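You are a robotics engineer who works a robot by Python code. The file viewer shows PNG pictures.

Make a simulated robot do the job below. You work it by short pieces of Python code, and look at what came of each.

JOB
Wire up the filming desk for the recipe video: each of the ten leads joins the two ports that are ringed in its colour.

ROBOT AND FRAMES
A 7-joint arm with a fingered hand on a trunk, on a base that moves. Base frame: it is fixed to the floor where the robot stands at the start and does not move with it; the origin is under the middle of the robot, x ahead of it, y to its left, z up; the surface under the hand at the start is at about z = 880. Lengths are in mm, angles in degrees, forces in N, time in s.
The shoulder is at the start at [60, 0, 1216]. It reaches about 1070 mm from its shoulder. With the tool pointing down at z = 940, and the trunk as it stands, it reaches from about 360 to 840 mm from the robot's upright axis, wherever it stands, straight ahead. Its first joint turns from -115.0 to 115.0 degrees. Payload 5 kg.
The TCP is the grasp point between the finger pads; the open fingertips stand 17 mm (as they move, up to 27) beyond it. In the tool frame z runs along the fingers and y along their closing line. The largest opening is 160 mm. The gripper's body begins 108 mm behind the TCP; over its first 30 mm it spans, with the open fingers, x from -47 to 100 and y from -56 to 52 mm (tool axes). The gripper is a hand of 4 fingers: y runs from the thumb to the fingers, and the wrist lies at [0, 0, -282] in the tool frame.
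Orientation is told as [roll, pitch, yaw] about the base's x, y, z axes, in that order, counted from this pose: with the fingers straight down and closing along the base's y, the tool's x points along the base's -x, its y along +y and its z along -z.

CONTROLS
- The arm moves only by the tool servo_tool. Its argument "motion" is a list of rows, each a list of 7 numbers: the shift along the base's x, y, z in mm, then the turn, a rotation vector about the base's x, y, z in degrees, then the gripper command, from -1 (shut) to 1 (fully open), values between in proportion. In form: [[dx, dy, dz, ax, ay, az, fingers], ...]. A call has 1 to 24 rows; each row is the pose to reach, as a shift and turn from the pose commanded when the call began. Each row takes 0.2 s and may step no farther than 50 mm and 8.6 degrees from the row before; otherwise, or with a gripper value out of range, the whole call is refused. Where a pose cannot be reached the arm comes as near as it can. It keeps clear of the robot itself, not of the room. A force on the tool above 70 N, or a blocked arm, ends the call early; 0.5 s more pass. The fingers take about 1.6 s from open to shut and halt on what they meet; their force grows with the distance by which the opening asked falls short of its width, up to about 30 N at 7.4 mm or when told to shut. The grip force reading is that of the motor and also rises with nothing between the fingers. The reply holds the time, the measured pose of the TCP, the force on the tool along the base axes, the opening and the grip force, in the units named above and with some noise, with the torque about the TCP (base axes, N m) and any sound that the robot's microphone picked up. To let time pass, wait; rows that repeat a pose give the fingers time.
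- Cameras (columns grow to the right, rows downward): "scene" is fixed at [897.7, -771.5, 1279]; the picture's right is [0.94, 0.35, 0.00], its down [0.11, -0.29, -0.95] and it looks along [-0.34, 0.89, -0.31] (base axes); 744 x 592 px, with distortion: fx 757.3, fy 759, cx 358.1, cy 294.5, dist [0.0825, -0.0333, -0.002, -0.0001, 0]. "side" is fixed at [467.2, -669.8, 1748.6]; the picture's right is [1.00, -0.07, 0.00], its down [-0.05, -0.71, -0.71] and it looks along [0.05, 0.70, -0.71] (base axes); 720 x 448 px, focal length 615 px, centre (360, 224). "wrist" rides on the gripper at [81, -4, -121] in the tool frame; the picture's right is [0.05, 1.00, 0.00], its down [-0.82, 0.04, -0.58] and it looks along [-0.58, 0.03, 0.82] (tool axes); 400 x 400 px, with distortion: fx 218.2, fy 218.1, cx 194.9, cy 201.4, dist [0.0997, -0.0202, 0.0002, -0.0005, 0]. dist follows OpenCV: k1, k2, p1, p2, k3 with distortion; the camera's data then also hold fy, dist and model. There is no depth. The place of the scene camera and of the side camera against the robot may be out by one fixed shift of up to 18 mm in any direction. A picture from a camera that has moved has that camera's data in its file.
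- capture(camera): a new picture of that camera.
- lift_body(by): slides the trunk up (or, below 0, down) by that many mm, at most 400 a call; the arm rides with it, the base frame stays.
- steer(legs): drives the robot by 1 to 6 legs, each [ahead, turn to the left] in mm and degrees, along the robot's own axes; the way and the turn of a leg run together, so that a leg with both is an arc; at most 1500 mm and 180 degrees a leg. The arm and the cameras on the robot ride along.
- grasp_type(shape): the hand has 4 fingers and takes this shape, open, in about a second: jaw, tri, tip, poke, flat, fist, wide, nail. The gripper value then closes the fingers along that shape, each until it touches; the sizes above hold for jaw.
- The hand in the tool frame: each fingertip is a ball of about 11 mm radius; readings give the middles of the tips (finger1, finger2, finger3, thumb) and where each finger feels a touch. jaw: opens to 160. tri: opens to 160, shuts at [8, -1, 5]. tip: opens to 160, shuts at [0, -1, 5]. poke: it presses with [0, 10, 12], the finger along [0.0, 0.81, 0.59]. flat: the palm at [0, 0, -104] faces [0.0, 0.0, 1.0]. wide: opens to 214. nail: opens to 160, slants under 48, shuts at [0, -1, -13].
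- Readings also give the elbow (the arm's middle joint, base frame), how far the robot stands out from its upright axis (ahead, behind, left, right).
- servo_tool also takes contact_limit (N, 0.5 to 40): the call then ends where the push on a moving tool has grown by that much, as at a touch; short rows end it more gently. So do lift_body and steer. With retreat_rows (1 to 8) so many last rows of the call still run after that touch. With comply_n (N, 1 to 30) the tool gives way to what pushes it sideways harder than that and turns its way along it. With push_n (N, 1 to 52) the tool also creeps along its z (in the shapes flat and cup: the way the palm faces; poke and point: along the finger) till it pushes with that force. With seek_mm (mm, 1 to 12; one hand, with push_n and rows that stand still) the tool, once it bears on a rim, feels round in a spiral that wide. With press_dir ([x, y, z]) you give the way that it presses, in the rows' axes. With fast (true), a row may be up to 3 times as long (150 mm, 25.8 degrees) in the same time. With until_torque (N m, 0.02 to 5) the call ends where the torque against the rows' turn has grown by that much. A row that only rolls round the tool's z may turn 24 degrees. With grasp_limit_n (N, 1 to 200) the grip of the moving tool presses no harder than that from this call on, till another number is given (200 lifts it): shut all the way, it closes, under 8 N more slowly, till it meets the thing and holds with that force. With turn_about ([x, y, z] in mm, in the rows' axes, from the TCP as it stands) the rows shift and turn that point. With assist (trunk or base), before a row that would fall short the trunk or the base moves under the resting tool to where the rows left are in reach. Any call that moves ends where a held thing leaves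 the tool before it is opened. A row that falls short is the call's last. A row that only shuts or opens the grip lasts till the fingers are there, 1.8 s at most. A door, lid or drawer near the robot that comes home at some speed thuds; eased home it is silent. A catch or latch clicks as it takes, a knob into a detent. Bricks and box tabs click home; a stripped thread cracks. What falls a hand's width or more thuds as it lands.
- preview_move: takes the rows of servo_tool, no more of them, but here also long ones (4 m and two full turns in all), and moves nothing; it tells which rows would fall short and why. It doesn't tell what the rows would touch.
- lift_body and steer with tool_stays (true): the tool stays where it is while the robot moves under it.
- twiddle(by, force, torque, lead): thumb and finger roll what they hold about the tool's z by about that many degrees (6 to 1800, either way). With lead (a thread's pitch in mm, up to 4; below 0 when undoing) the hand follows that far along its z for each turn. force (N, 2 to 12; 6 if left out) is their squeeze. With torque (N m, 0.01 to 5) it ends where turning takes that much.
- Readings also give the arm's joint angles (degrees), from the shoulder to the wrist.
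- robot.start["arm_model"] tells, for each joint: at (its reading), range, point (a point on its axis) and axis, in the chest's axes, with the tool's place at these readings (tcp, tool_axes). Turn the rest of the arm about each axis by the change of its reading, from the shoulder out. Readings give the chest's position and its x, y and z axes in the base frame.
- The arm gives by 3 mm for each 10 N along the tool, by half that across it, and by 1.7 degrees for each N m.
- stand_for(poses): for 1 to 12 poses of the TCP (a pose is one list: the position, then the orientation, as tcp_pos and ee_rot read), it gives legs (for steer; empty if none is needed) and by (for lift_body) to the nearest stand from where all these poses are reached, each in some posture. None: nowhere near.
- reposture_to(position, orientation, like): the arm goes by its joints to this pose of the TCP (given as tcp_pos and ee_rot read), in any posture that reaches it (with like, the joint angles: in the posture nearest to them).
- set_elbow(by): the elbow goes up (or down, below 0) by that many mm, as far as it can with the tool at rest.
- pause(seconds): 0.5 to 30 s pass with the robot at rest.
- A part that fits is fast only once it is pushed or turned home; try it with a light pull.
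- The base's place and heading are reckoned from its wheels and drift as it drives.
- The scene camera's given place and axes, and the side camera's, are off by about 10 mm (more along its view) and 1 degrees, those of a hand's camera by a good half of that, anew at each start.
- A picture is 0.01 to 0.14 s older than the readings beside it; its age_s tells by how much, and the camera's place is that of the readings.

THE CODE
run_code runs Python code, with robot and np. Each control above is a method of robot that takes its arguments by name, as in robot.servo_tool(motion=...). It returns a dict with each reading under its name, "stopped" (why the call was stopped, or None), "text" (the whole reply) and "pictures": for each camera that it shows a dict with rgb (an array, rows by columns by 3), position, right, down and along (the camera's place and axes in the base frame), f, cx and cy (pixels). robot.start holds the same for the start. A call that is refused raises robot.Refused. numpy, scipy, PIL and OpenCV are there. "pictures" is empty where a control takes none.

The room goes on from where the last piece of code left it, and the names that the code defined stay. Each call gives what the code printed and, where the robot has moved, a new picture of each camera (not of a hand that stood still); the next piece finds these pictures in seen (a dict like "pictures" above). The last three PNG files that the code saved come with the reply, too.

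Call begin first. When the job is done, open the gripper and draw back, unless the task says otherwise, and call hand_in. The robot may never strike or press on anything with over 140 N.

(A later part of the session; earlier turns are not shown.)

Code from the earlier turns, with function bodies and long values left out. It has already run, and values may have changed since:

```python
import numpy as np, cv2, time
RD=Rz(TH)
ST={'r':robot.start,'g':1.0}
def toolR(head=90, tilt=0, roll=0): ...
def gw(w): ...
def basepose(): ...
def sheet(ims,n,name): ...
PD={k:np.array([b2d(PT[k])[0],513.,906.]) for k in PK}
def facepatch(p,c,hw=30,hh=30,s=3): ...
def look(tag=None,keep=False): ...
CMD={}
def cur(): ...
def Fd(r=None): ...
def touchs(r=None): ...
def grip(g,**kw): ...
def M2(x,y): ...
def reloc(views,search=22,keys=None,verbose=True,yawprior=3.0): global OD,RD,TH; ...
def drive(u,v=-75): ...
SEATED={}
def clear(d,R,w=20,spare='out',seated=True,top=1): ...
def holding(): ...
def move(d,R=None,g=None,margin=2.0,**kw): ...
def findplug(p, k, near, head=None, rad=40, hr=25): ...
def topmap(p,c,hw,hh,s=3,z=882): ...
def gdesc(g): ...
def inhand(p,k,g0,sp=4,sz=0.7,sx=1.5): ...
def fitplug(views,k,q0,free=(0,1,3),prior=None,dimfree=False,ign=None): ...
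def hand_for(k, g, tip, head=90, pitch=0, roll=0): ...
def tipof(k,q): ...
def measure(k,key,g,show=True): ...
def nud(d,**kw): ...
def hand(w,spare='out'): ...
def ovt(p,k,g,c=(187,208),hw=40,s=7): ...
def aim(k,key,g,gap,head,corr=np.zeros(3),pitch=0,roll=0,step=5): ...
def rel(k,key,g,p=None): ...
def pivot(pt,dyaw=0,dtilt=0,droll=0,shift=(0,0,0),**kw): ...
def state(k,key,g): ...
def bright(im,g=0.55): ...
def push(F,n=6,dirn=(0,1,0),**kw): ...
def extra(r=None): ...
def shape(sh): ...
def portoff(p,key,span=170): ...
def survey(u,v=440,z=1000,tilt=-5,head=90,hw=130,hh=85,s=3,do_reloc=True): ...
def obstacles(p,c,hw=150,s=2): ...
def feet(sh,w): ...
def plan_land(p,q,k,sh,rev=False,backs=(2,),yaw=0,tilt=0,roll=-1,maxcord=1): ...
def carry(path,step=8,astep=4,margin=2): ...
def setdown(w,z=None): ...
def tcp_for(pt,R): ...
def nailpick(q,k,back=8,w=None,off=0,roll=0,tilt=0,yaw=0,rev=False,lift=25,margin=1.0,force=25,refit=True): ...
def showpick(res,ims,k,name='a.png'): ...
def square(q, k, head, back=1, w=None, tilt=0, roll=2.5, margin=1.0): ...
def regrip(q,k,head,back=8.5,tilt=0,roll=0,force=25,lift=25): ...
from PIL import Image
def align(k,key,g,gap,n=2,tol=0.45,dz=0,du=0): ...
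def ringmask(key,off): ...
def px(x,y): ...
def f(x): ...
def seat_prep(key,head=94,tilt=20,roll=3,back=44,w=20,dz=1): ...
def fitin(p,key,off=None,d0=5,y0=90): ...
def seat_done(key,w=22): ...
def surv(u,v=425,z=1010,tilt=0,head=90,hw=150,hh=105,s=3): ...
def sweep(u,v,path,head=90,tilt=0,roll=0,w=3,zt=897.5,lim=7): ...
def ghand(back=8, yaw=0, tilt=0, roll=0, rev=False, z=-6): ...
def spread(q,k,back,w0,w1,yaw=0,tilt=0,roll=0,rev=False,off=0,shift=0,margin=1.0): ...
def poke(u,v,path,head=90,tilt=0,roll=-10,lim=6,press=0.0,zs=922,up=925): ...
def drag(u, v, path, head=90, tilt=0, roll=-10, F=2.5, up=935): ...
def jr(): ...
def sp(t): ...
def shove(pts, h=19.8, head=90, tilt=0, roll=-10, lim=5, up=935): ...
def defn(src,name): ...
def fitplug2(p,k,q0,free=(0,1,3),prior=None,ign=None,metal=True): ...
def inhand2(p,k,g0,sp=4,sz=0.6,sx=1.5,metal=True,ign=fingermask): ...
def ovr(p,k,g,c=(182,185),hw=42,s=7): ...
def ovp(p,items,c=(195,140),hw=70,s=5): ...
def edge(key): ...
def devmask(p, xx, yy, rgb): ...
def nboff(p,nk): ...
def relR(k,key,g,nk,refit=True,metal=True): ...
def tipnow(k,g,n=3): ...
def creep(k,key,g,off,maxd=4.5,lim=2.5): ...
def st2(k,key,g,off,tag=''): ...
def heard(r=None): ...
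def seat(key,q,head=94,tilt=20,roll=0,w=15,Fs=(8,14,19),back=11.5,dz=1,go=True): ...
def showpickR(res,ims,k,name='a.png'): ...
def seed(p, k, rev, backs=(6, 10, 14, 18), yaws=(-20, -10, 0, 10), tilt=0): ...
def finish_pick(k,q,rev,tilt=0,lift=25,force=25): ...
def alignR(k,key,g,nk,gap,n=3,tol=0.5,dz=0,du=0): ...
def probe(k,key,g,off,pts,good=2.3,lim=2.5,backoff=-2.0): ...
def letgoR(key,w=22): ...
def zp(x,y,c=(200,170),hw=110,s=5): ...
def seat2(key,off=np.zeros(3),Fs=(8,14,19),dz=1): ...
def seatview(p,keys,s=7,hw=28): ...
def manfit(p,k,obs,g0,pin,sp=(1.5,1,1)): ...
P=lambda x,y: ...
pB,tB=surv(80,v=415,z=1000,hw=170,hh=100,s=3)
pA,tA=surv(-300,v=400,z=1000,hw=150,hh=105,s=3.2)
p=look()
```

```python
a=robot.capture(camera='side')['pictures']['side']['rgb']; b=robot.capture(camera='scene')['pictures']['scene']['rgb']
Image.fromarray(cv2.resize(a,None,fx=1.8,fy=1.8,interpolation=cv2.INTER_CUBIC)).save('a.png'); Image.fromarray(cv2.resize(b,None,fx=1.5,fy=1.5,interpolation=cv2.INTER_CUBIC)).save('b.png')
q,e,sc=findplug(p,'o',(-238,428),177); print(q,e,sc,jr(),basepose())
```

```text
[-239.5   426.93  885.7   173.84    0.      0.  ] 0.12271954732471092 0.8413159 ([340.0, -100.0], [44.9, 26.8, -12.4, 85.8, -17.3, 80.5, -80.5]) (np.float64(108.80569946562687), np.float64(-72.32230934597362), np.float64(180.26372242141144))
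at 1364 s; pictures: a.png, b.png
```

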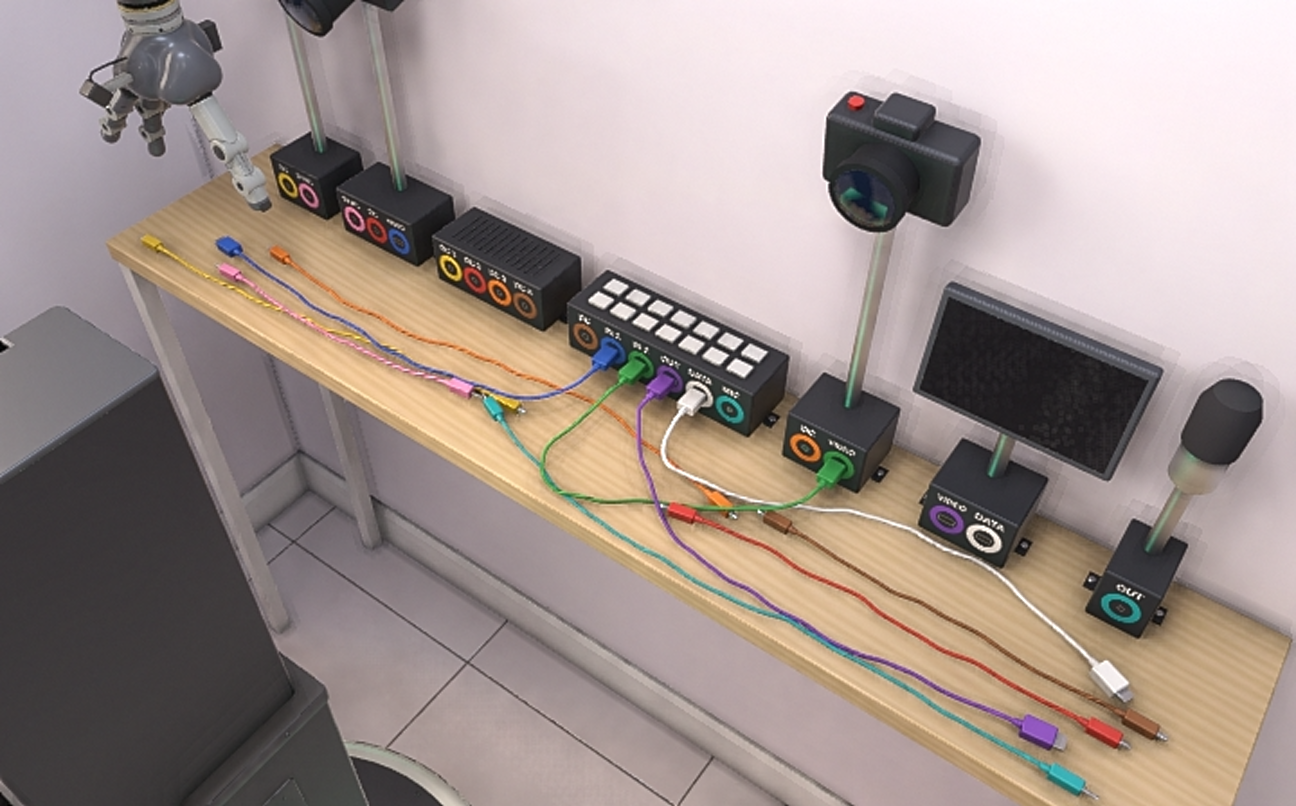

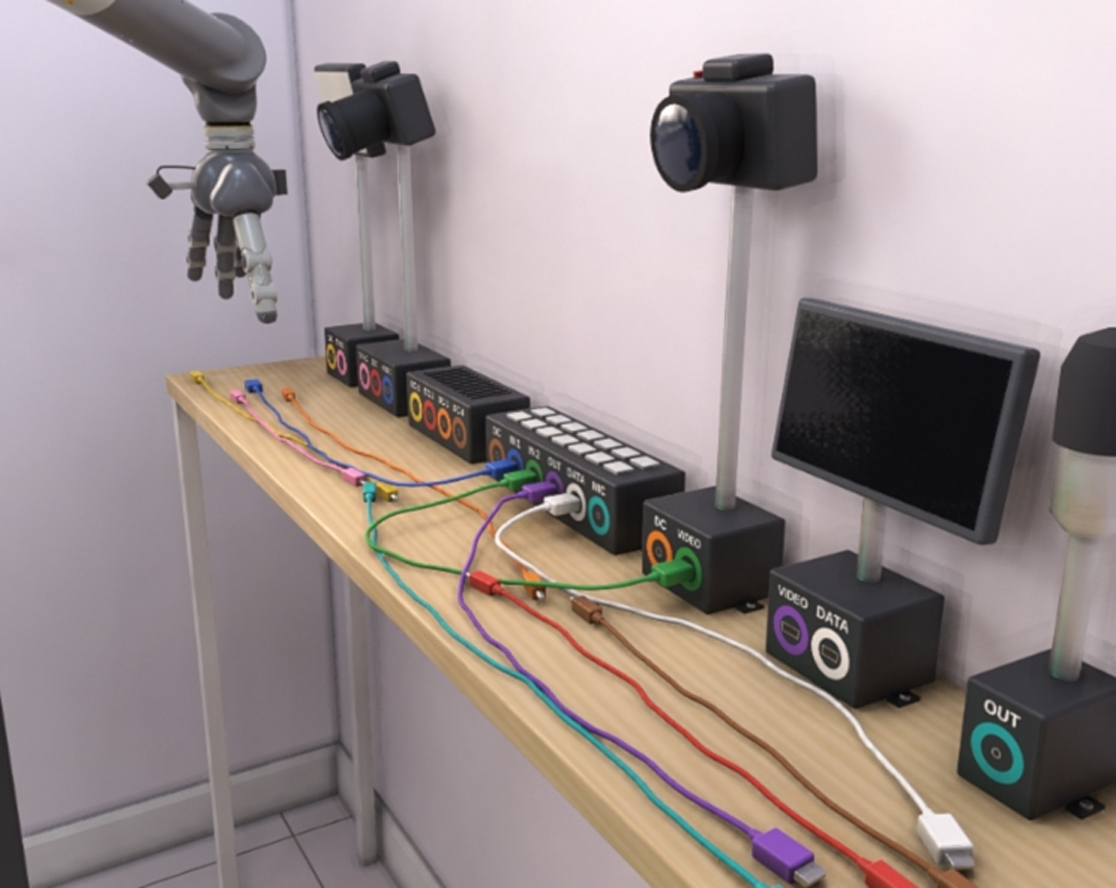

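```python
qo=q.copy()
for yaw,tilt,roll in((0,0,0),(10,0,0),(10,0,20),(10,10,0),(10,10,20),(6,0,30)):
    g=ghand(9,yaw,tilt,0,False)
    for dep in (5,9):
        T,R=hand_for('o',g,PD['oP']+[0,dep,0],90,0,roll)
        print(yaw,tilt,roll,dep,clear(T,R,11,'in',top=3))
L,im=plan_land(p,qo,'o','nail',False,(9,8,10),yaw=12,tilt=0,roll=-1); Image.fromarray(im).save('a.png')
```

```text
0 0 0 5 [(-12.0, 'f3', 'power'), (28.5, 'f3', 'cam1'), (38.0, 'thumb', 'switch')]
0 0 0 9 [(-12.0, 'f3', 'power'), (28.5, 'f3', 'cam1'), (36.1, 'thumb', 'switch')]
10 0 0 5 [(1.4, 'f3', 'power'), (27.6, 'f3', 'cam1'), (34.5, 'thumb', 'switch')]
10 0 0 9 [(-2.6, 'f3', 'power'), (26.3, 'f3', 'cam1'), (33.3, 'thumb', 'switch')]
10 0 20 5 [(3.0, 'thumb', 'power'), (21.5, 'thumb', 'switch'), (29.8, 'thumb', 'keys')]
10 0 20 9 [(-1.0, 'thumb', 'power'), (19.9, 'thumb', 'switch'), (27.9, 'thumb', 'keys')]
10 10 0 5 [(4.2, 'f3', 'power'), (27.3, 'f3', 'cam1'), (36.6, 'thumb', 'switch')]
10 10 0 9 [(0.3, 'f3', 'power'), (26.0, 'f3', 'cam1'), (34.7, 'thumb', 'switch')]
10 10 20 5 [(3.8, 'f3', 'power'), (25.2, 'thumb', 'switch'), (32.9, 'f3', 'cam1')]
10 10 20 9 [(-0.2, 'f3', 'power'), (22.8, 'thumb', 'switch'), (31.5, 'thumb', 'keys')]
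6 0 30 5 [(-1.0, 'f3', 'power'), (19.2, 'thumb', 'switch'), (27.0, 'thumb', 'keys')]
6 0 30 9 [(-3.8, 'f3', 'power'), (16.8, 'thumb', 'switch'), (24.4, 'thumb', 'keys')]
landing {'back': 10, 'w': 21.89999999999999, 'off': -3.0} cord gap 2.5 plug gap 4.0 swept [0. 0.] (8.4, 'wrist', 'lens1')
at 1364 s; pictures: a.png
```

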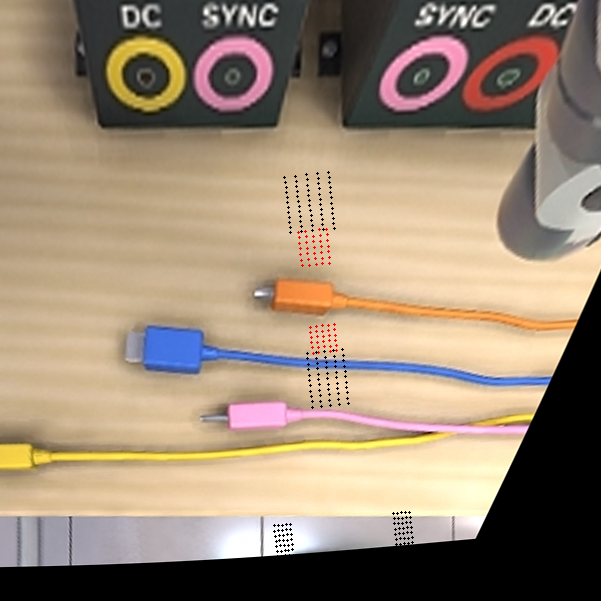

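```python
grip(gw(22),grasp_limit_n=200)
move([-260,400,985],toolR(135)); move([-240,415,950],toolR(186,0,-1)); print(jr())
res,ims=nailpick(qo,'o',back=9.5,w=22,off=-2.5,roll=0,tilt=0,yaw=14,rev=False,lift=20)
showpick(res,ims,'o')
```

```text
([360.0, 0.0], [63.1, 26.2, 4.5, 94.2, -21.9, 69.2, -172.3])
SHORT 4.3 0.2
refit [0.37 0.14] 0.8 0.21
down [-230.55  428.46  878.4 ] F [0.76 0.8  1.9 ] tips [11.2 11.  12.5 12.4] [None, 21.1, None, -24.5]
shut 7.7 25.2 [[31.8, 111.8, 0.2], [1.0, 5.2, -11.6], None, [-2.3, -6.8, -12.3]]
on desk: centre(tool) [-9.85 -2.04 -6.67] yaw -4.0 pitchup 0.0 roll -0.6 0.21
lifted : centre(tool) [-10.77  -1.67  -5.92] yaw -3.6 pitchup -4.2 roll -1.3 0.24 w 6.4 [None, [0.9, 5.1, -11.6], None, [-2.3, -6.6, -11.9]]
at 1382 s; pictures: scene, wrist, side, a.png
```

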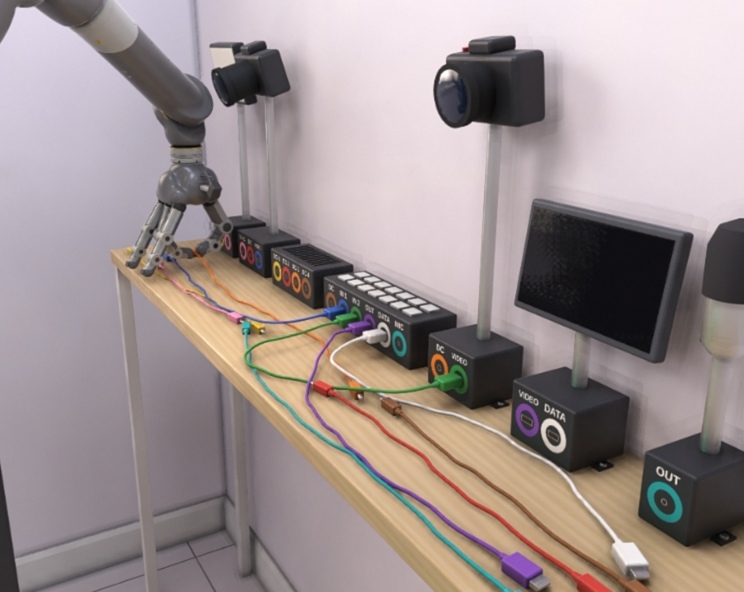

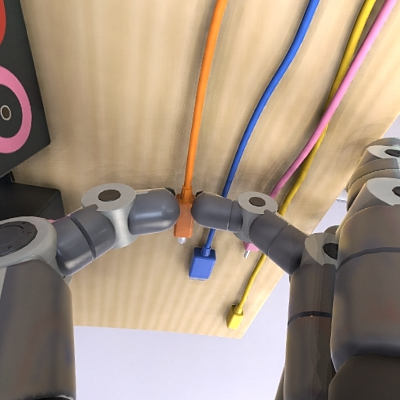

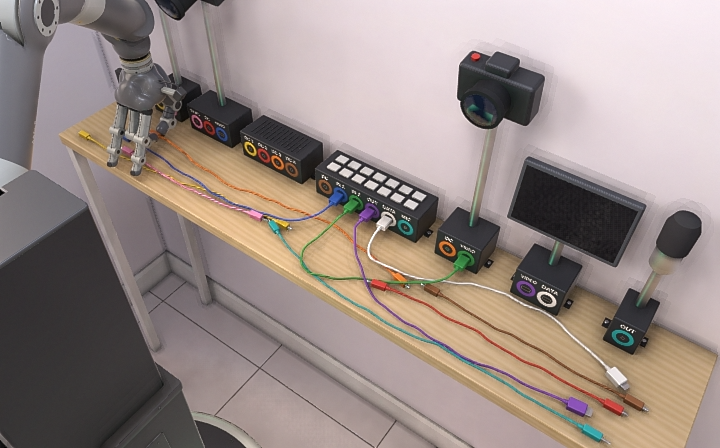

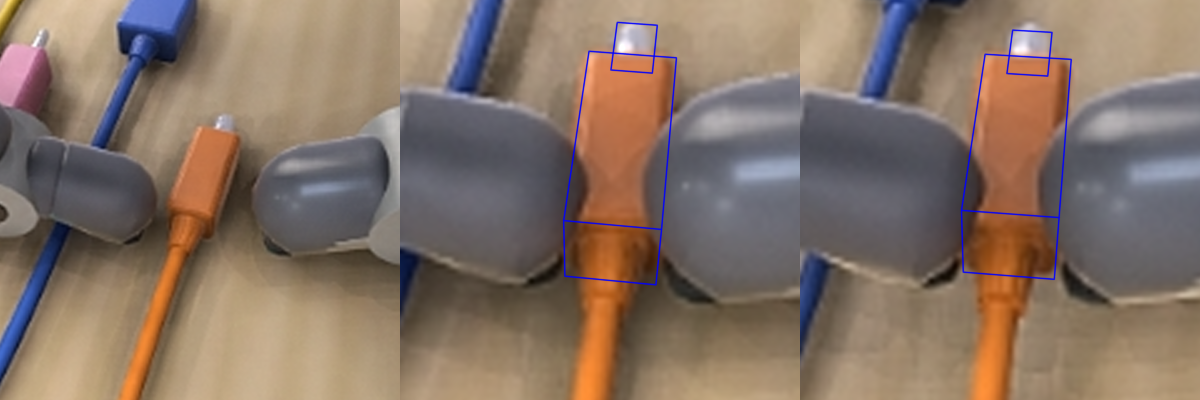

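```python
g=res[1]; print(ST['r']['fingertips'],ST['r']['finger_force'])
ok=carry([([-230,405,935],toolR(186)),([-190,390,985],toolR(165)),([-100,400,1010],toolR(135)),([0,420,1000],toolR(105)),([44,440,975],toolR(94))],step=14,astep=5)
print(ok,holding(),ST['r']['grip_width'],ST['r']['finger_force'],Fd())
p=look(); reloc(p); g,qq,e=inhand(p,'o',g,sp=4,sz=0.4,sx=1.0); print(gdesc(g),e)
for hd,roll in((90,0),(94,0),(90,30),(90,35),(90,38)):
    for dep in (5,9):
        T,R=hand_for('o',g,PD['oP']+[0,dep,0],hd,0,roll)
        print(hd,roll,dep,clear(T,R,8,'in',top=2), (T+np.array(ST['r']['fingertips'])@(RD.T@R).T).round(0).tolist())
Image.fromarray(ovt(p,'o',g)).save('a.png')
```

```text
[[30.6, 106.3, -0.5], [0.2, 13.5, -12.7], [-30.0, 108.2, -2.5], [0.1, -16.0, -14.8]] 24.7
True True 6.4 24.9 [ 0.15  0.13 -0.6 ]
reloc: too few rings 1
centre(tool) [-10.53  -1.24  -6.22] yaw -2.9 pitchup -2.8 roll -2.6 0.19167922941105428
90 0 5 [(-7.2, 'f3', 'power'), (27.1, 'f3', 'cam1')] [[-62.0, 449.0, 907.0], [30.0, 484.0, 916.0], [-67.0, 509.0, 912.0], [59.0, 485.0, 917.0]]
90 0 9 [(-11.2, 'f3', 'power'), (27.0, 'f3', 'cam1')] [[-62.0, 453.0, 907.0], [30.0, 488.0, 916.0], [-67.0, 513.0, 912.0], [59.0, 489.0, 917.0]]
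94 0 5 [(-0.8, 'f3', 'power'), (29.2, 'f3', 'cam1')] [[-57.0, 442.0, 907.0], [32.0, 483.0, 916.0], [-66.0, 502.0, 912.0], [62.0, 486.0, 917.0]]
94 0 9 [(-4.8, 'f3', 'power'), (28.3, 'f3', 'cam1')] [[-57.0, 446.0, 907.0], [32.0, 487.0, 916.0], [-66.0, 506.0, 912.0], [62.0, 490.0, 917.0]]
90 30 5 [(-0.4, 'f3', 'power'), (23.2, 'thumb', 'switch')] [[-49.0, 449.0, 960.0], [35.0, 484.0, 922.0], [-51.0, 509.0, 967.0], [61.0, 485.0, 908.0]]
90 30 9 [(-1.0, 'f3', 'power'), (20.2, 'thumb', 'switch')] [[-49.0, 453.0, 960.0], [35.0, 488.0, 922.0], [-51.0, 513.0, 967.0], [61.0, 489.0, 908.0]]
90 35 5 [(6.8, 'f3', 'power'), (20.2, 'palm', 'switch')] [[-45.0, 449.0, 968.0], [36.0, 484.0, 923.0], [-46.0, 509.0, 975.0], [61.0, 485.0, 907.0]]
90 35 9 [(6.5, 'f3', 'power'), (17.3, 'thumb', 'switch')] [[-45.0, 453.0, 968.0], [36.0, 488.0, 923.0], [-46.0, 513.0, 975.0], [61.0, 489.0, 907.0]]
90 38 5 [(11.0, 'f3', 'power'), (15.1, 'palm', 'switch')] [[-41.0, 449.0, 972.0], [36.0, 484.0, 923.0], [-42.0, 509.0, 979.0], [61.0, 485.0, 906.0]]
90 38 9 [(8.9, 'thumb', 'power'), (13.0, 'palm', 'keys')] [[-41.0, 453.0, 972.0], [36.0, 488.0, 923.0], [-42.0, 513.0, 979.0], [61.0, 489.0, 906.0]]
at 1390 s; pictures: scene, wrist, side, a.png
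```

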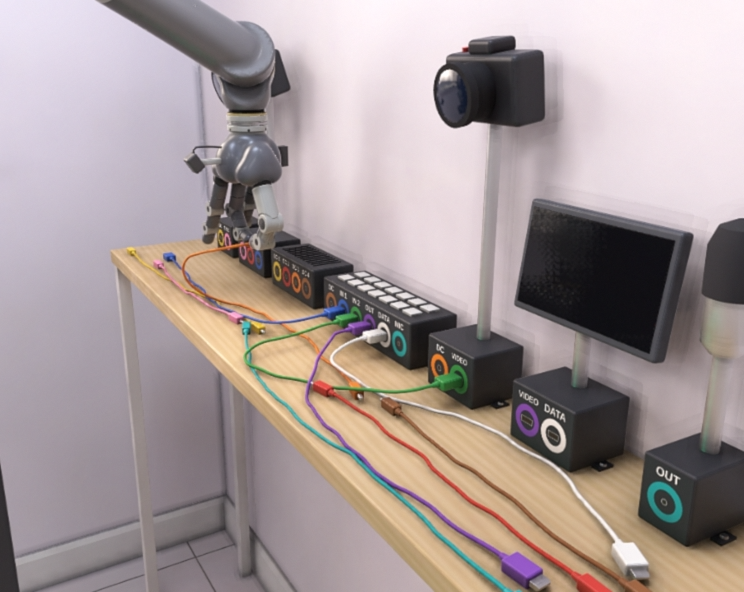

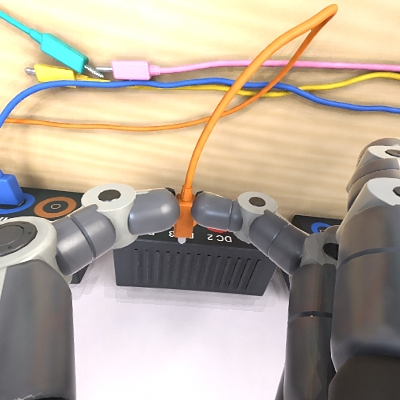

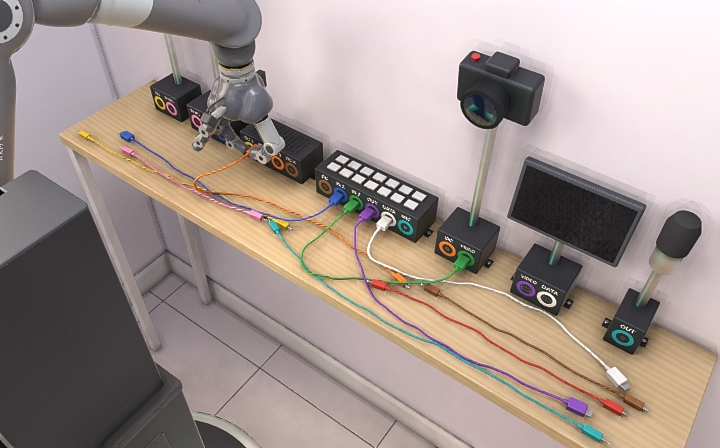

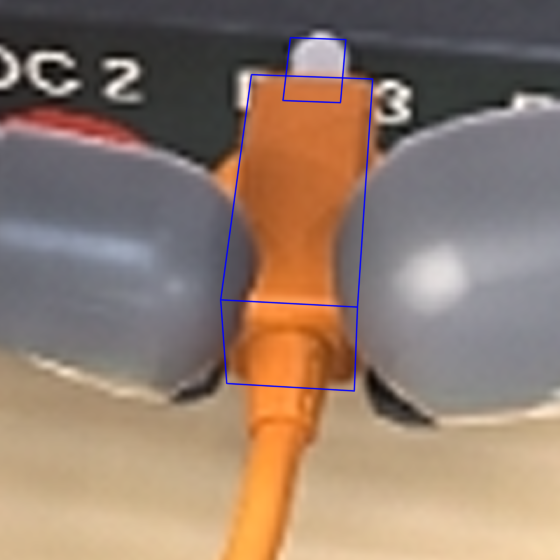

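```python
T,R=hand_for('o',g,PD['oP']+[0,-25,0],90,0,31)
ok=carry([(T+[0,0,30],R),(T,R)],step=8,astep=4); print(ok,jr(),Fd())
p=look(); reloc(p); g,qq,e=inhand(p,'o',g,sp=3,sz=0.4,sx=1.0); print(gdesc(g),e,qq)
T,R=hand_for('o',g,PD['oP']+[0,-10,0],90,0,31); move(T,R,step=5)
p,d=align('o','oP',g,6)
sheet([ovt(p,'o',g,hw=60,s=5),cv2.resize(facepatch(p,PD['oP'],30,30,8),(600,600))],2,'a.png')
```

```text
True ([360.0, -20.0], [101.6, 29.7, -6.0, 104.2, 21.8, 72.4, -154.5]) [-0.07  1.    0.2 ]
reloc [ 0.69 -0.97 -0.06] ['pC', 'rC', 'bC', 'rP', 'oP', 'nP'] rms 0.2 base [108.65 -71.11 180.32]
centre(tool) [-10.44  -1.48  -6.26] yaw -3.3 pitchup -2.5 roll -2.6 0.14383453726495868 [ 44.95 466.57 910.94  89.47   0.11  30.97]
  tip-port [ 1.46 -9.69  0.52] off [-0.64  0.04  0.  ] F [-0.09 -0.35 -0.5 ]
  tip-port [ 0.62 -7.28  0.81] off [-1.4  -0.36  0.  ] F [-0.22  1.01  0.2 ]
  tip-port [-1.21 -4.93 -0.35] off [-1.7  -0.39  0.  ] F [-0.48  0.25 -0.4 ] [None, [0.9, 5.2, -12.0], None, [-1.1, -7.3, -12.8]]
at 1396 s; pictures: scene, wrist, side, a.png
```

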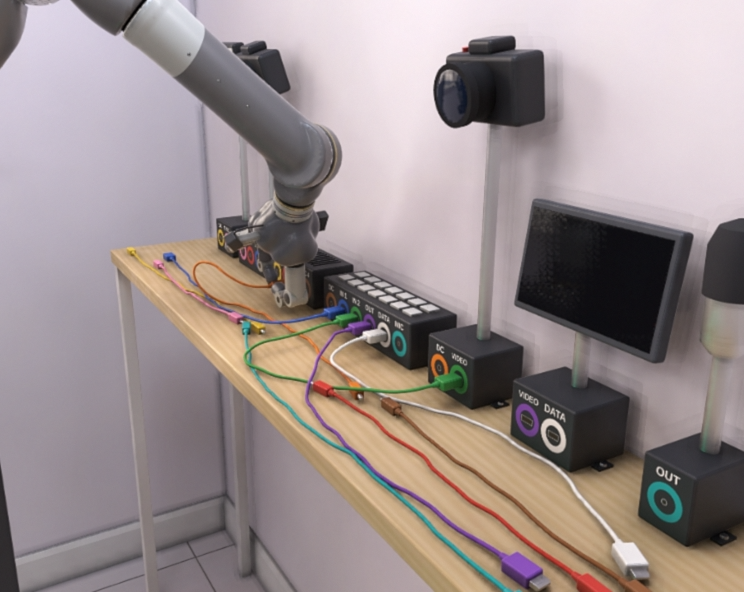

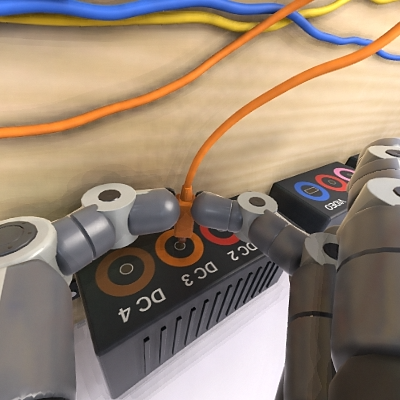

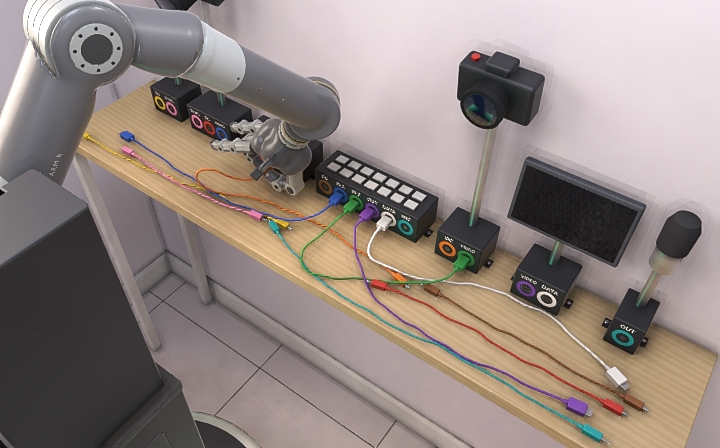

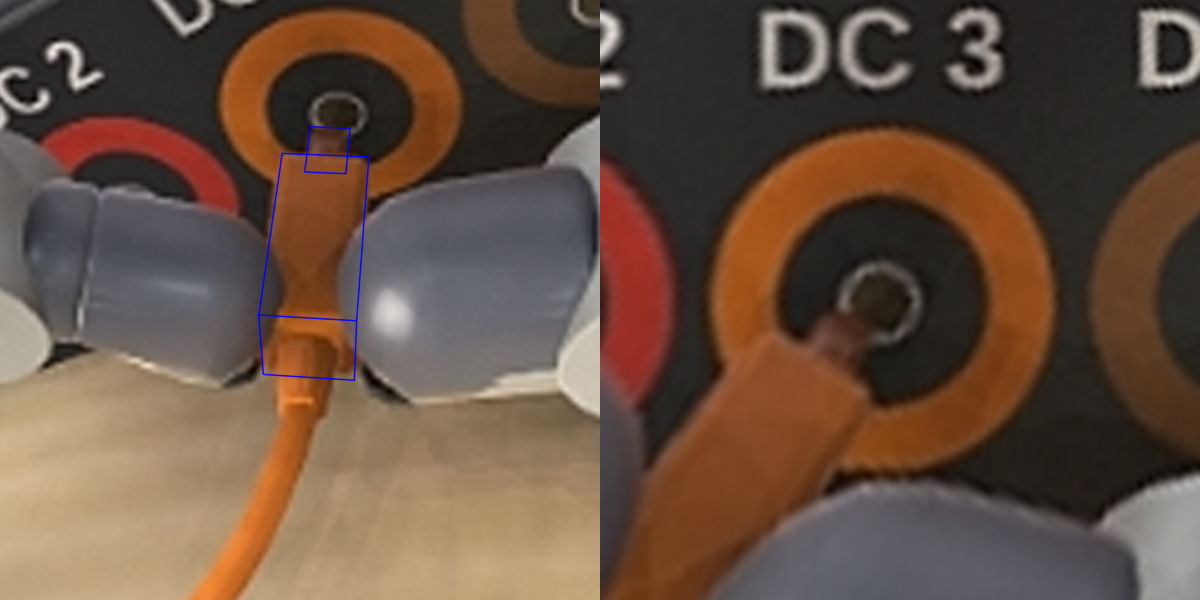

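```python
off=np.mean([portoff(look(),'oP') for i in range(3)],0); print(off)
t=probe('o','oP',g,off,[(0,0.4),(0,1.6),(1.2,0.4),(-1.2,0.4)])
p=look(); sheet([ovt(p,'o',g,hw=60,s=5),cv2.resize(facepatch(p,PD['oP'],30,30,8),(600,600))],2,'a.png'); print(extra())
```

```text
[-1.91 -0.44  0.  ]
  creep -> [-0.51  2.63 -0.2 ] stopped F [ 0.53 -0.6  -0.8 ] M [-0.06  0.03  0.  ] [1, 3] 24.6
["stopped in row 10: the force on the tool changed by as much as was asked; the commanded pose now lies on the row's line, as far along as the tool got"]
at 1400 s; pictures: scene, wrist, side, a.png
```

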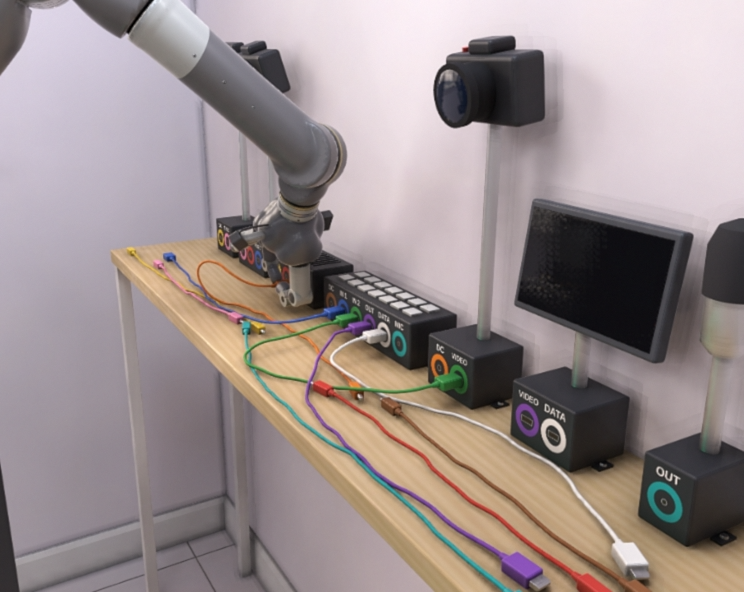

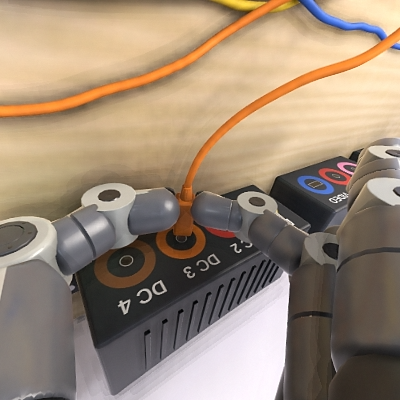

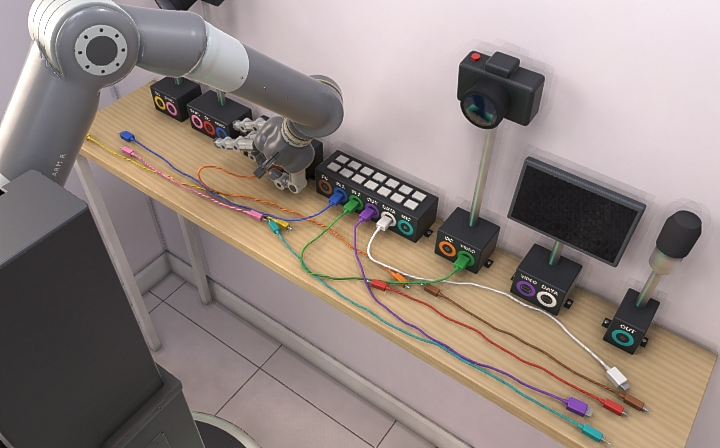

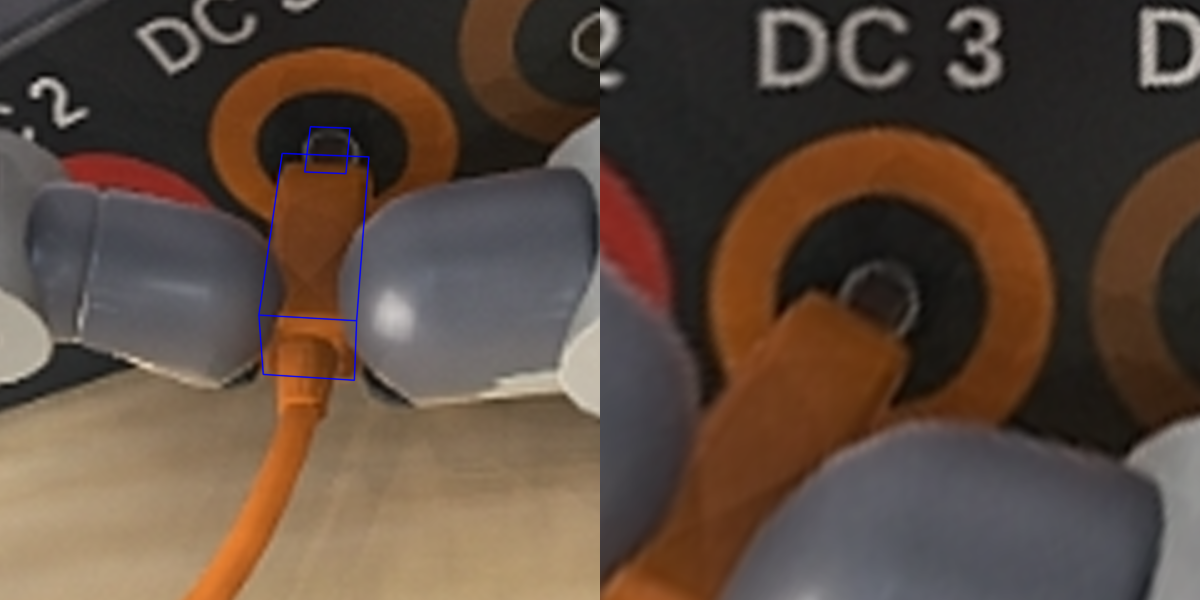

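```python
ims=[]
for F in (4,8):
    r=push(F,n=6); st2('o','oP',g,off,str(F)); p=look(); ims.append(ovt(p,'o',g,hw=40,s=6))
    if heard(r): break
g2,qq,e=inhand(p,'o',g,sp=4,sz=0.4,sx=2.0); print(gdesc(g2),e,qq,tipof('o',qq)-PD['oP']-off)
sheet(ims,2,'a.png')
```

```text
4 tip [ 0.23  4.2  -1.44] F [ 1.37 -3.85 -0.9 ] M [-0.01  0.04 -0.08] [1, 3] w 6.0 25.2 []
  8 tip [ 0.06  5.68 -0.14] F [ 1.13 -6.31 -0.4 ] M [-0.02 -0.01 -0.05] [1, 3] w 6.0 25.2 []
centre(tool) [-9.04 -1.43 -6.56] yaw -3.6 pitchup -1.4 roll -5.8 0.30557080701962114 [ 42.02 494.03 909.79  89.     0.88  27.88] [0.56 4.26 0.34]
at 1402 s; pictures: scene, wrist, side, a.png
```

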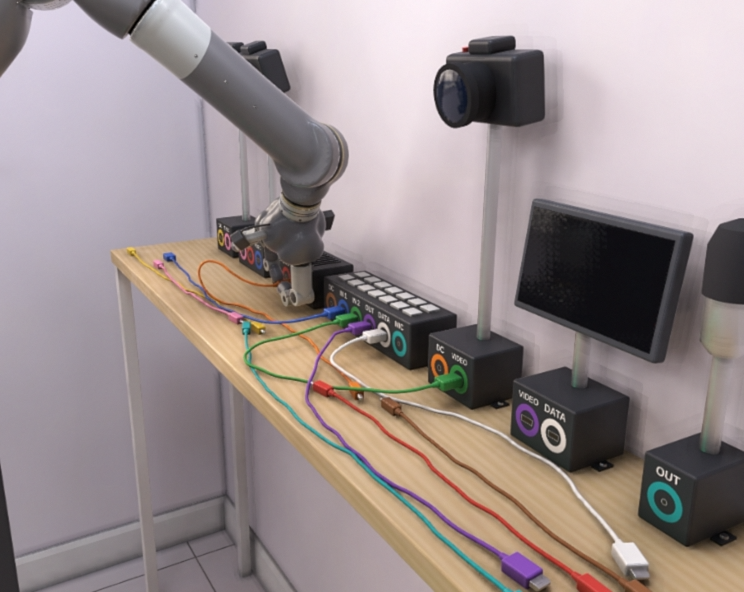

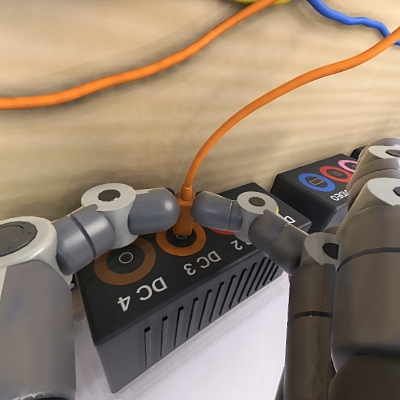

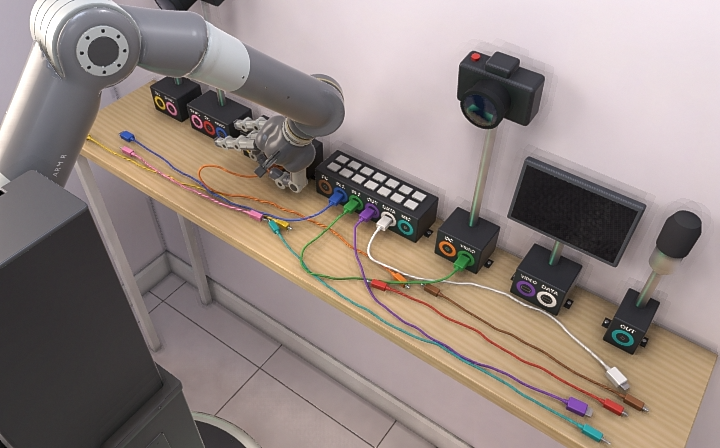

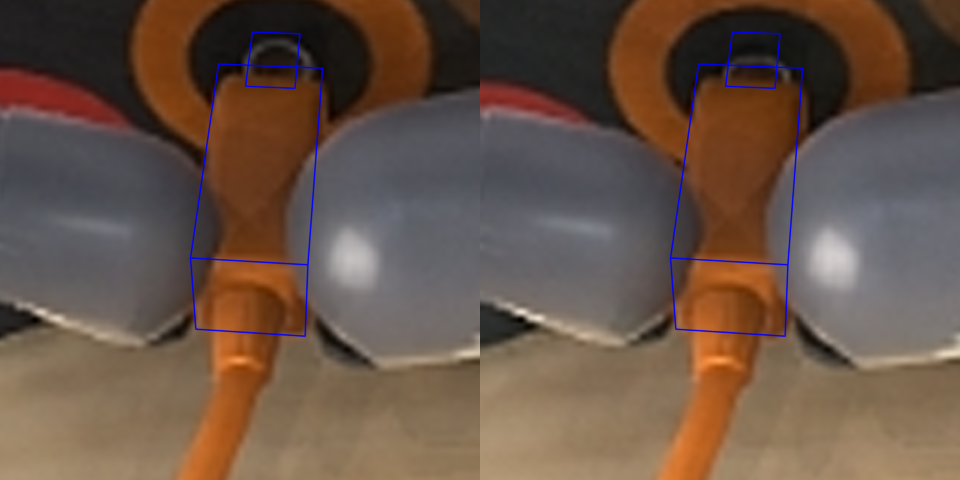

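```python
ims=[]
for F in (10,13,16):
    r=push(F,n=7); hh=heard(r); print(extra(r)); st2('o','oP',g,off,str(F)); p=look(); ims.append(ovt(p,'o',g,hw=40,s=5))
    if hh: break
sheet(ims,3,'a.png'); print(hh)
```

```text
[]
  10 tip [1.15 6.98 0.03] F [ 2.1  -9.85 -0.6 ] M [-0.01  0.03 -0.13] [1, 3] w 6.0 25.1 []
['heard: snap']
  13 tip [ 0.32 11.18 -0.81] F [ 1.16 -9.08  0.2 ] M [ 0.05  0.02 -0.11] [1, 3] w 6.0 24.2 ['heard: snap']
True
at 1406 s; pictures: scene, wrist, side, a.png
```

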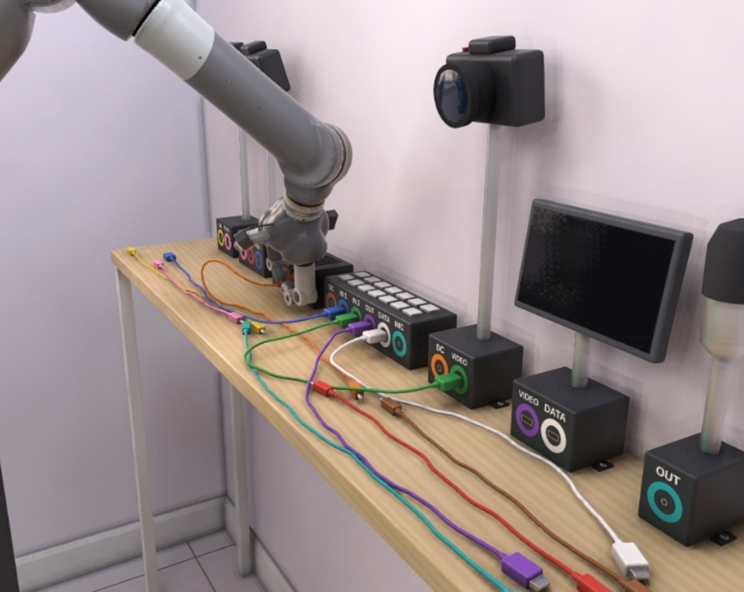

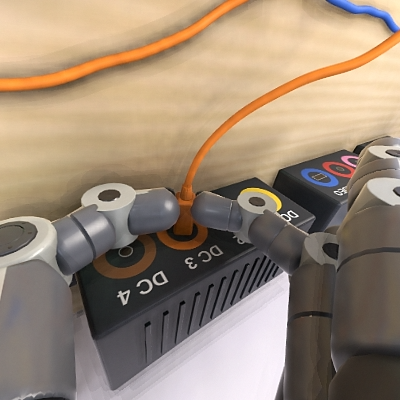

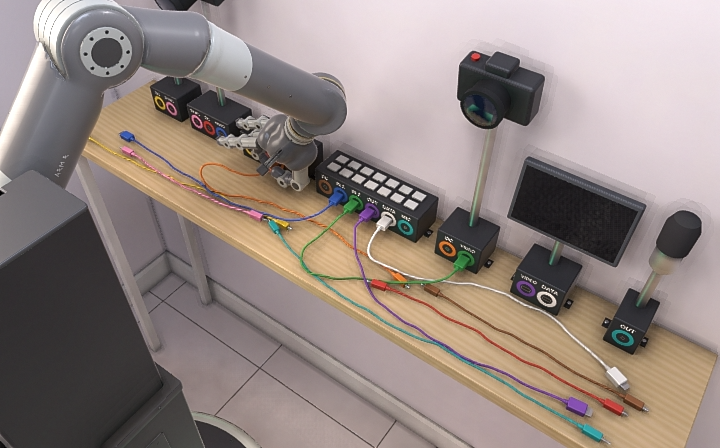

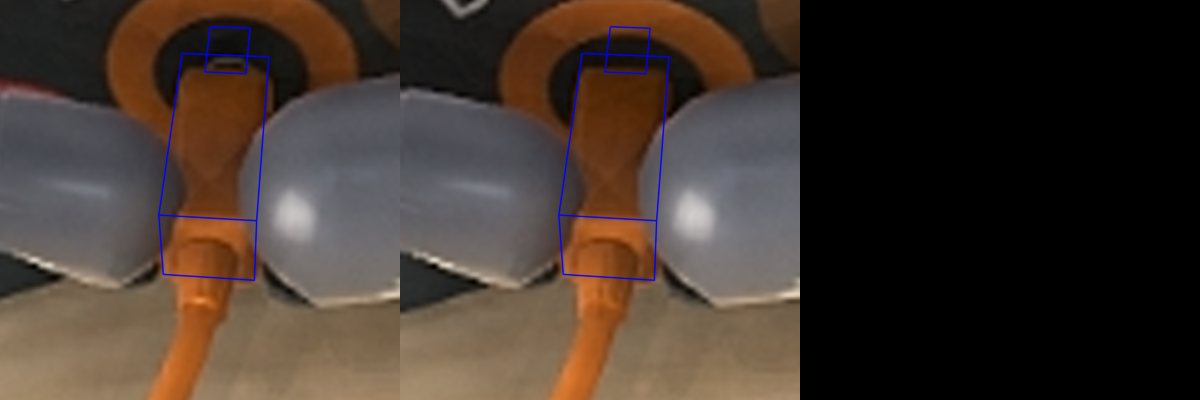

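```python
def letgo(key,w=21,up=30):
    push(1,n=5); F=Fd(); print('eased',F)
    grip(gw(w),grasp_limit_n=200); print(touchs(),Fd(),extra())
    z=RD.T@CMD['R'][:,2]; r=nud(-z*up+[0,-4,0],step=6); print(Fd(),extra(r)); SEATED[key]=1
defn_src='''def letgo(key,w=21,up=30):
    push(1,n=5); F=Fd(); print('eased',F)
    grip(gw(w),grasp_limit_n=200); print(touchs(),Fd(),extra())
    z=RD.T@CMD['R'][:,2]; r=nud(-z*up+[0,-4,0],step=6); print(Fd(),extra(r)); SEATED[key]=1
'''
push(13,n=4); st2('o','oP',g,off)
letgo('oP')
move([60,450,975],toolR(90,0,10)); grip(1); move([44,440,985],toolR(90,0,0)); p=look(); reloc(p)
q,dep,e=fitin(p,'oP',d0=9); print(q,dep,e)
Image.fromarray(topmap(p,[44,420],190,105,2.5)).save('a.png') if False else Image.fromarray(topmap(p,[44,420],160,105,3)).save('a.png')
sheet(seatview(p,['oP']),1,'b.png')
```

```text
tip [ 0.21 11.43 -0.84] F [  2.01 -14.31  -1.  ] M [ 0.08  0.03 -0.13] [1, 3] w 6.0 24.7 []
eased [-0.27 -1.97 -1.5 ]
None [ 0.26 -0.3   0.4 ] []
[ 0.89 -0.41  0.5 ] []
reloc [-0.88 -0.44  0.14] ['rC', 'yP', 'rP', 'oP', 'nP', 'nS'] rms 0.08 base [108.12 -70.88 180.18]
[ 43.31 498.98 909.99  87.95  -0.78   0.75] 8.774387953297492 0.37651028155933774
at 1415 s; pictures: scene, wrist, side, a.png, b.png
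```

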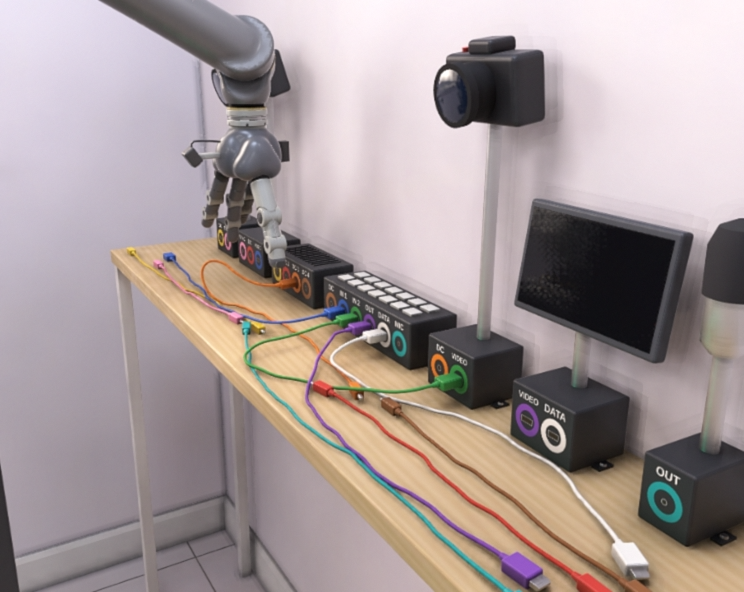

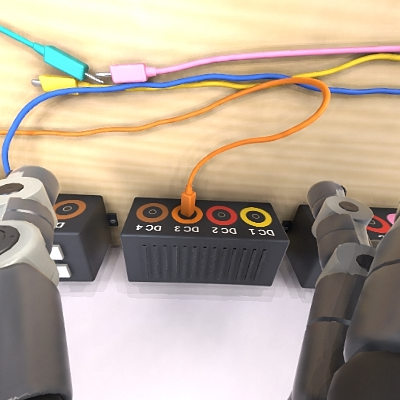

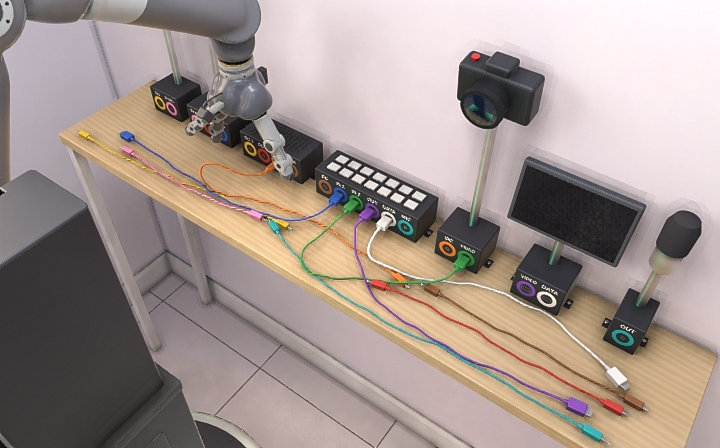

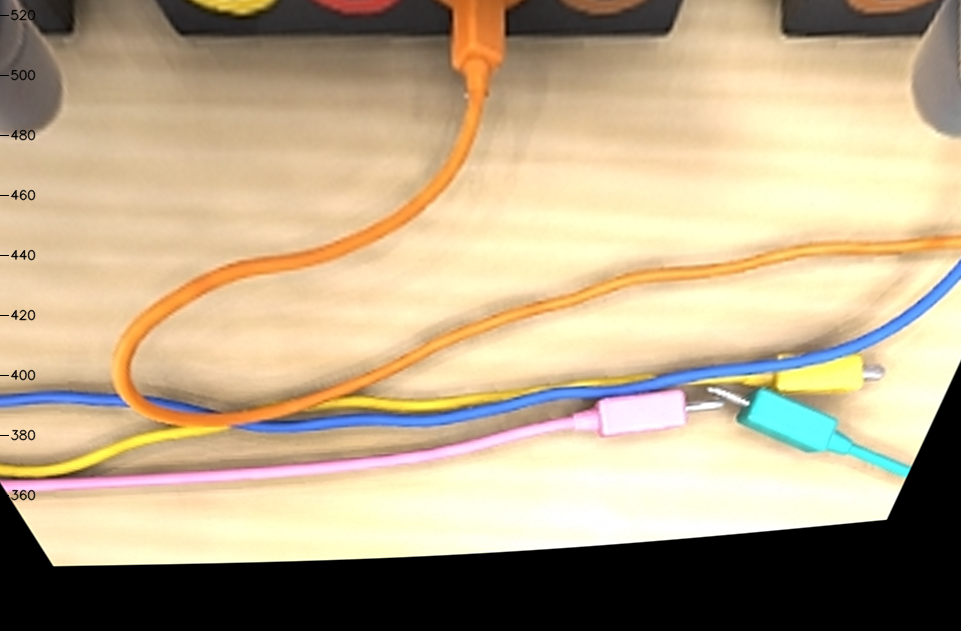

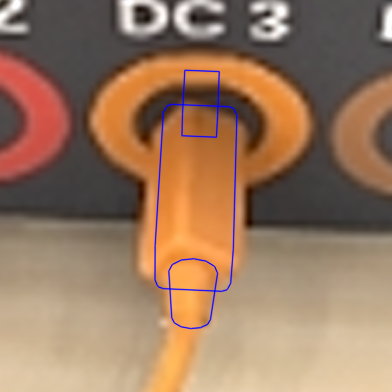

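```python
defn(defn_src,'letgo') if False else None
move([100,395,1010],toolR(90)); drive(480)
p1,m1=surv(430,425,1005,hw=150); Image.fromarray(m1).save('a.png')
move([480,395,1010]); drive(800)
p2,m2=surv(640,415,1005,hw=150); Image.fromarray(m2).save('b.png')
p3,m3=surv(800,410,1000,hw=130); Image.fromarray(m3).save('c.png')
```

```text
reloc [ 7.24 -1.59  0.01] ['wS', 'tS', 'oC'] rms 0.05 base [477.02 -73.19 180.17]
reloc [ 4.27 -0.16  0.14] ['vM', 'wM', 'tM'] rms 0.33 base [802.6  -71.86 180.03]
reloc [-1.37 -0.45 -0.06] ['wM', 'tM'] rms 0.46 base [804.55 -71.31 180.09]
at 1425 s; pictures: scene, wrist, side, a.png, b.png, c.png
```

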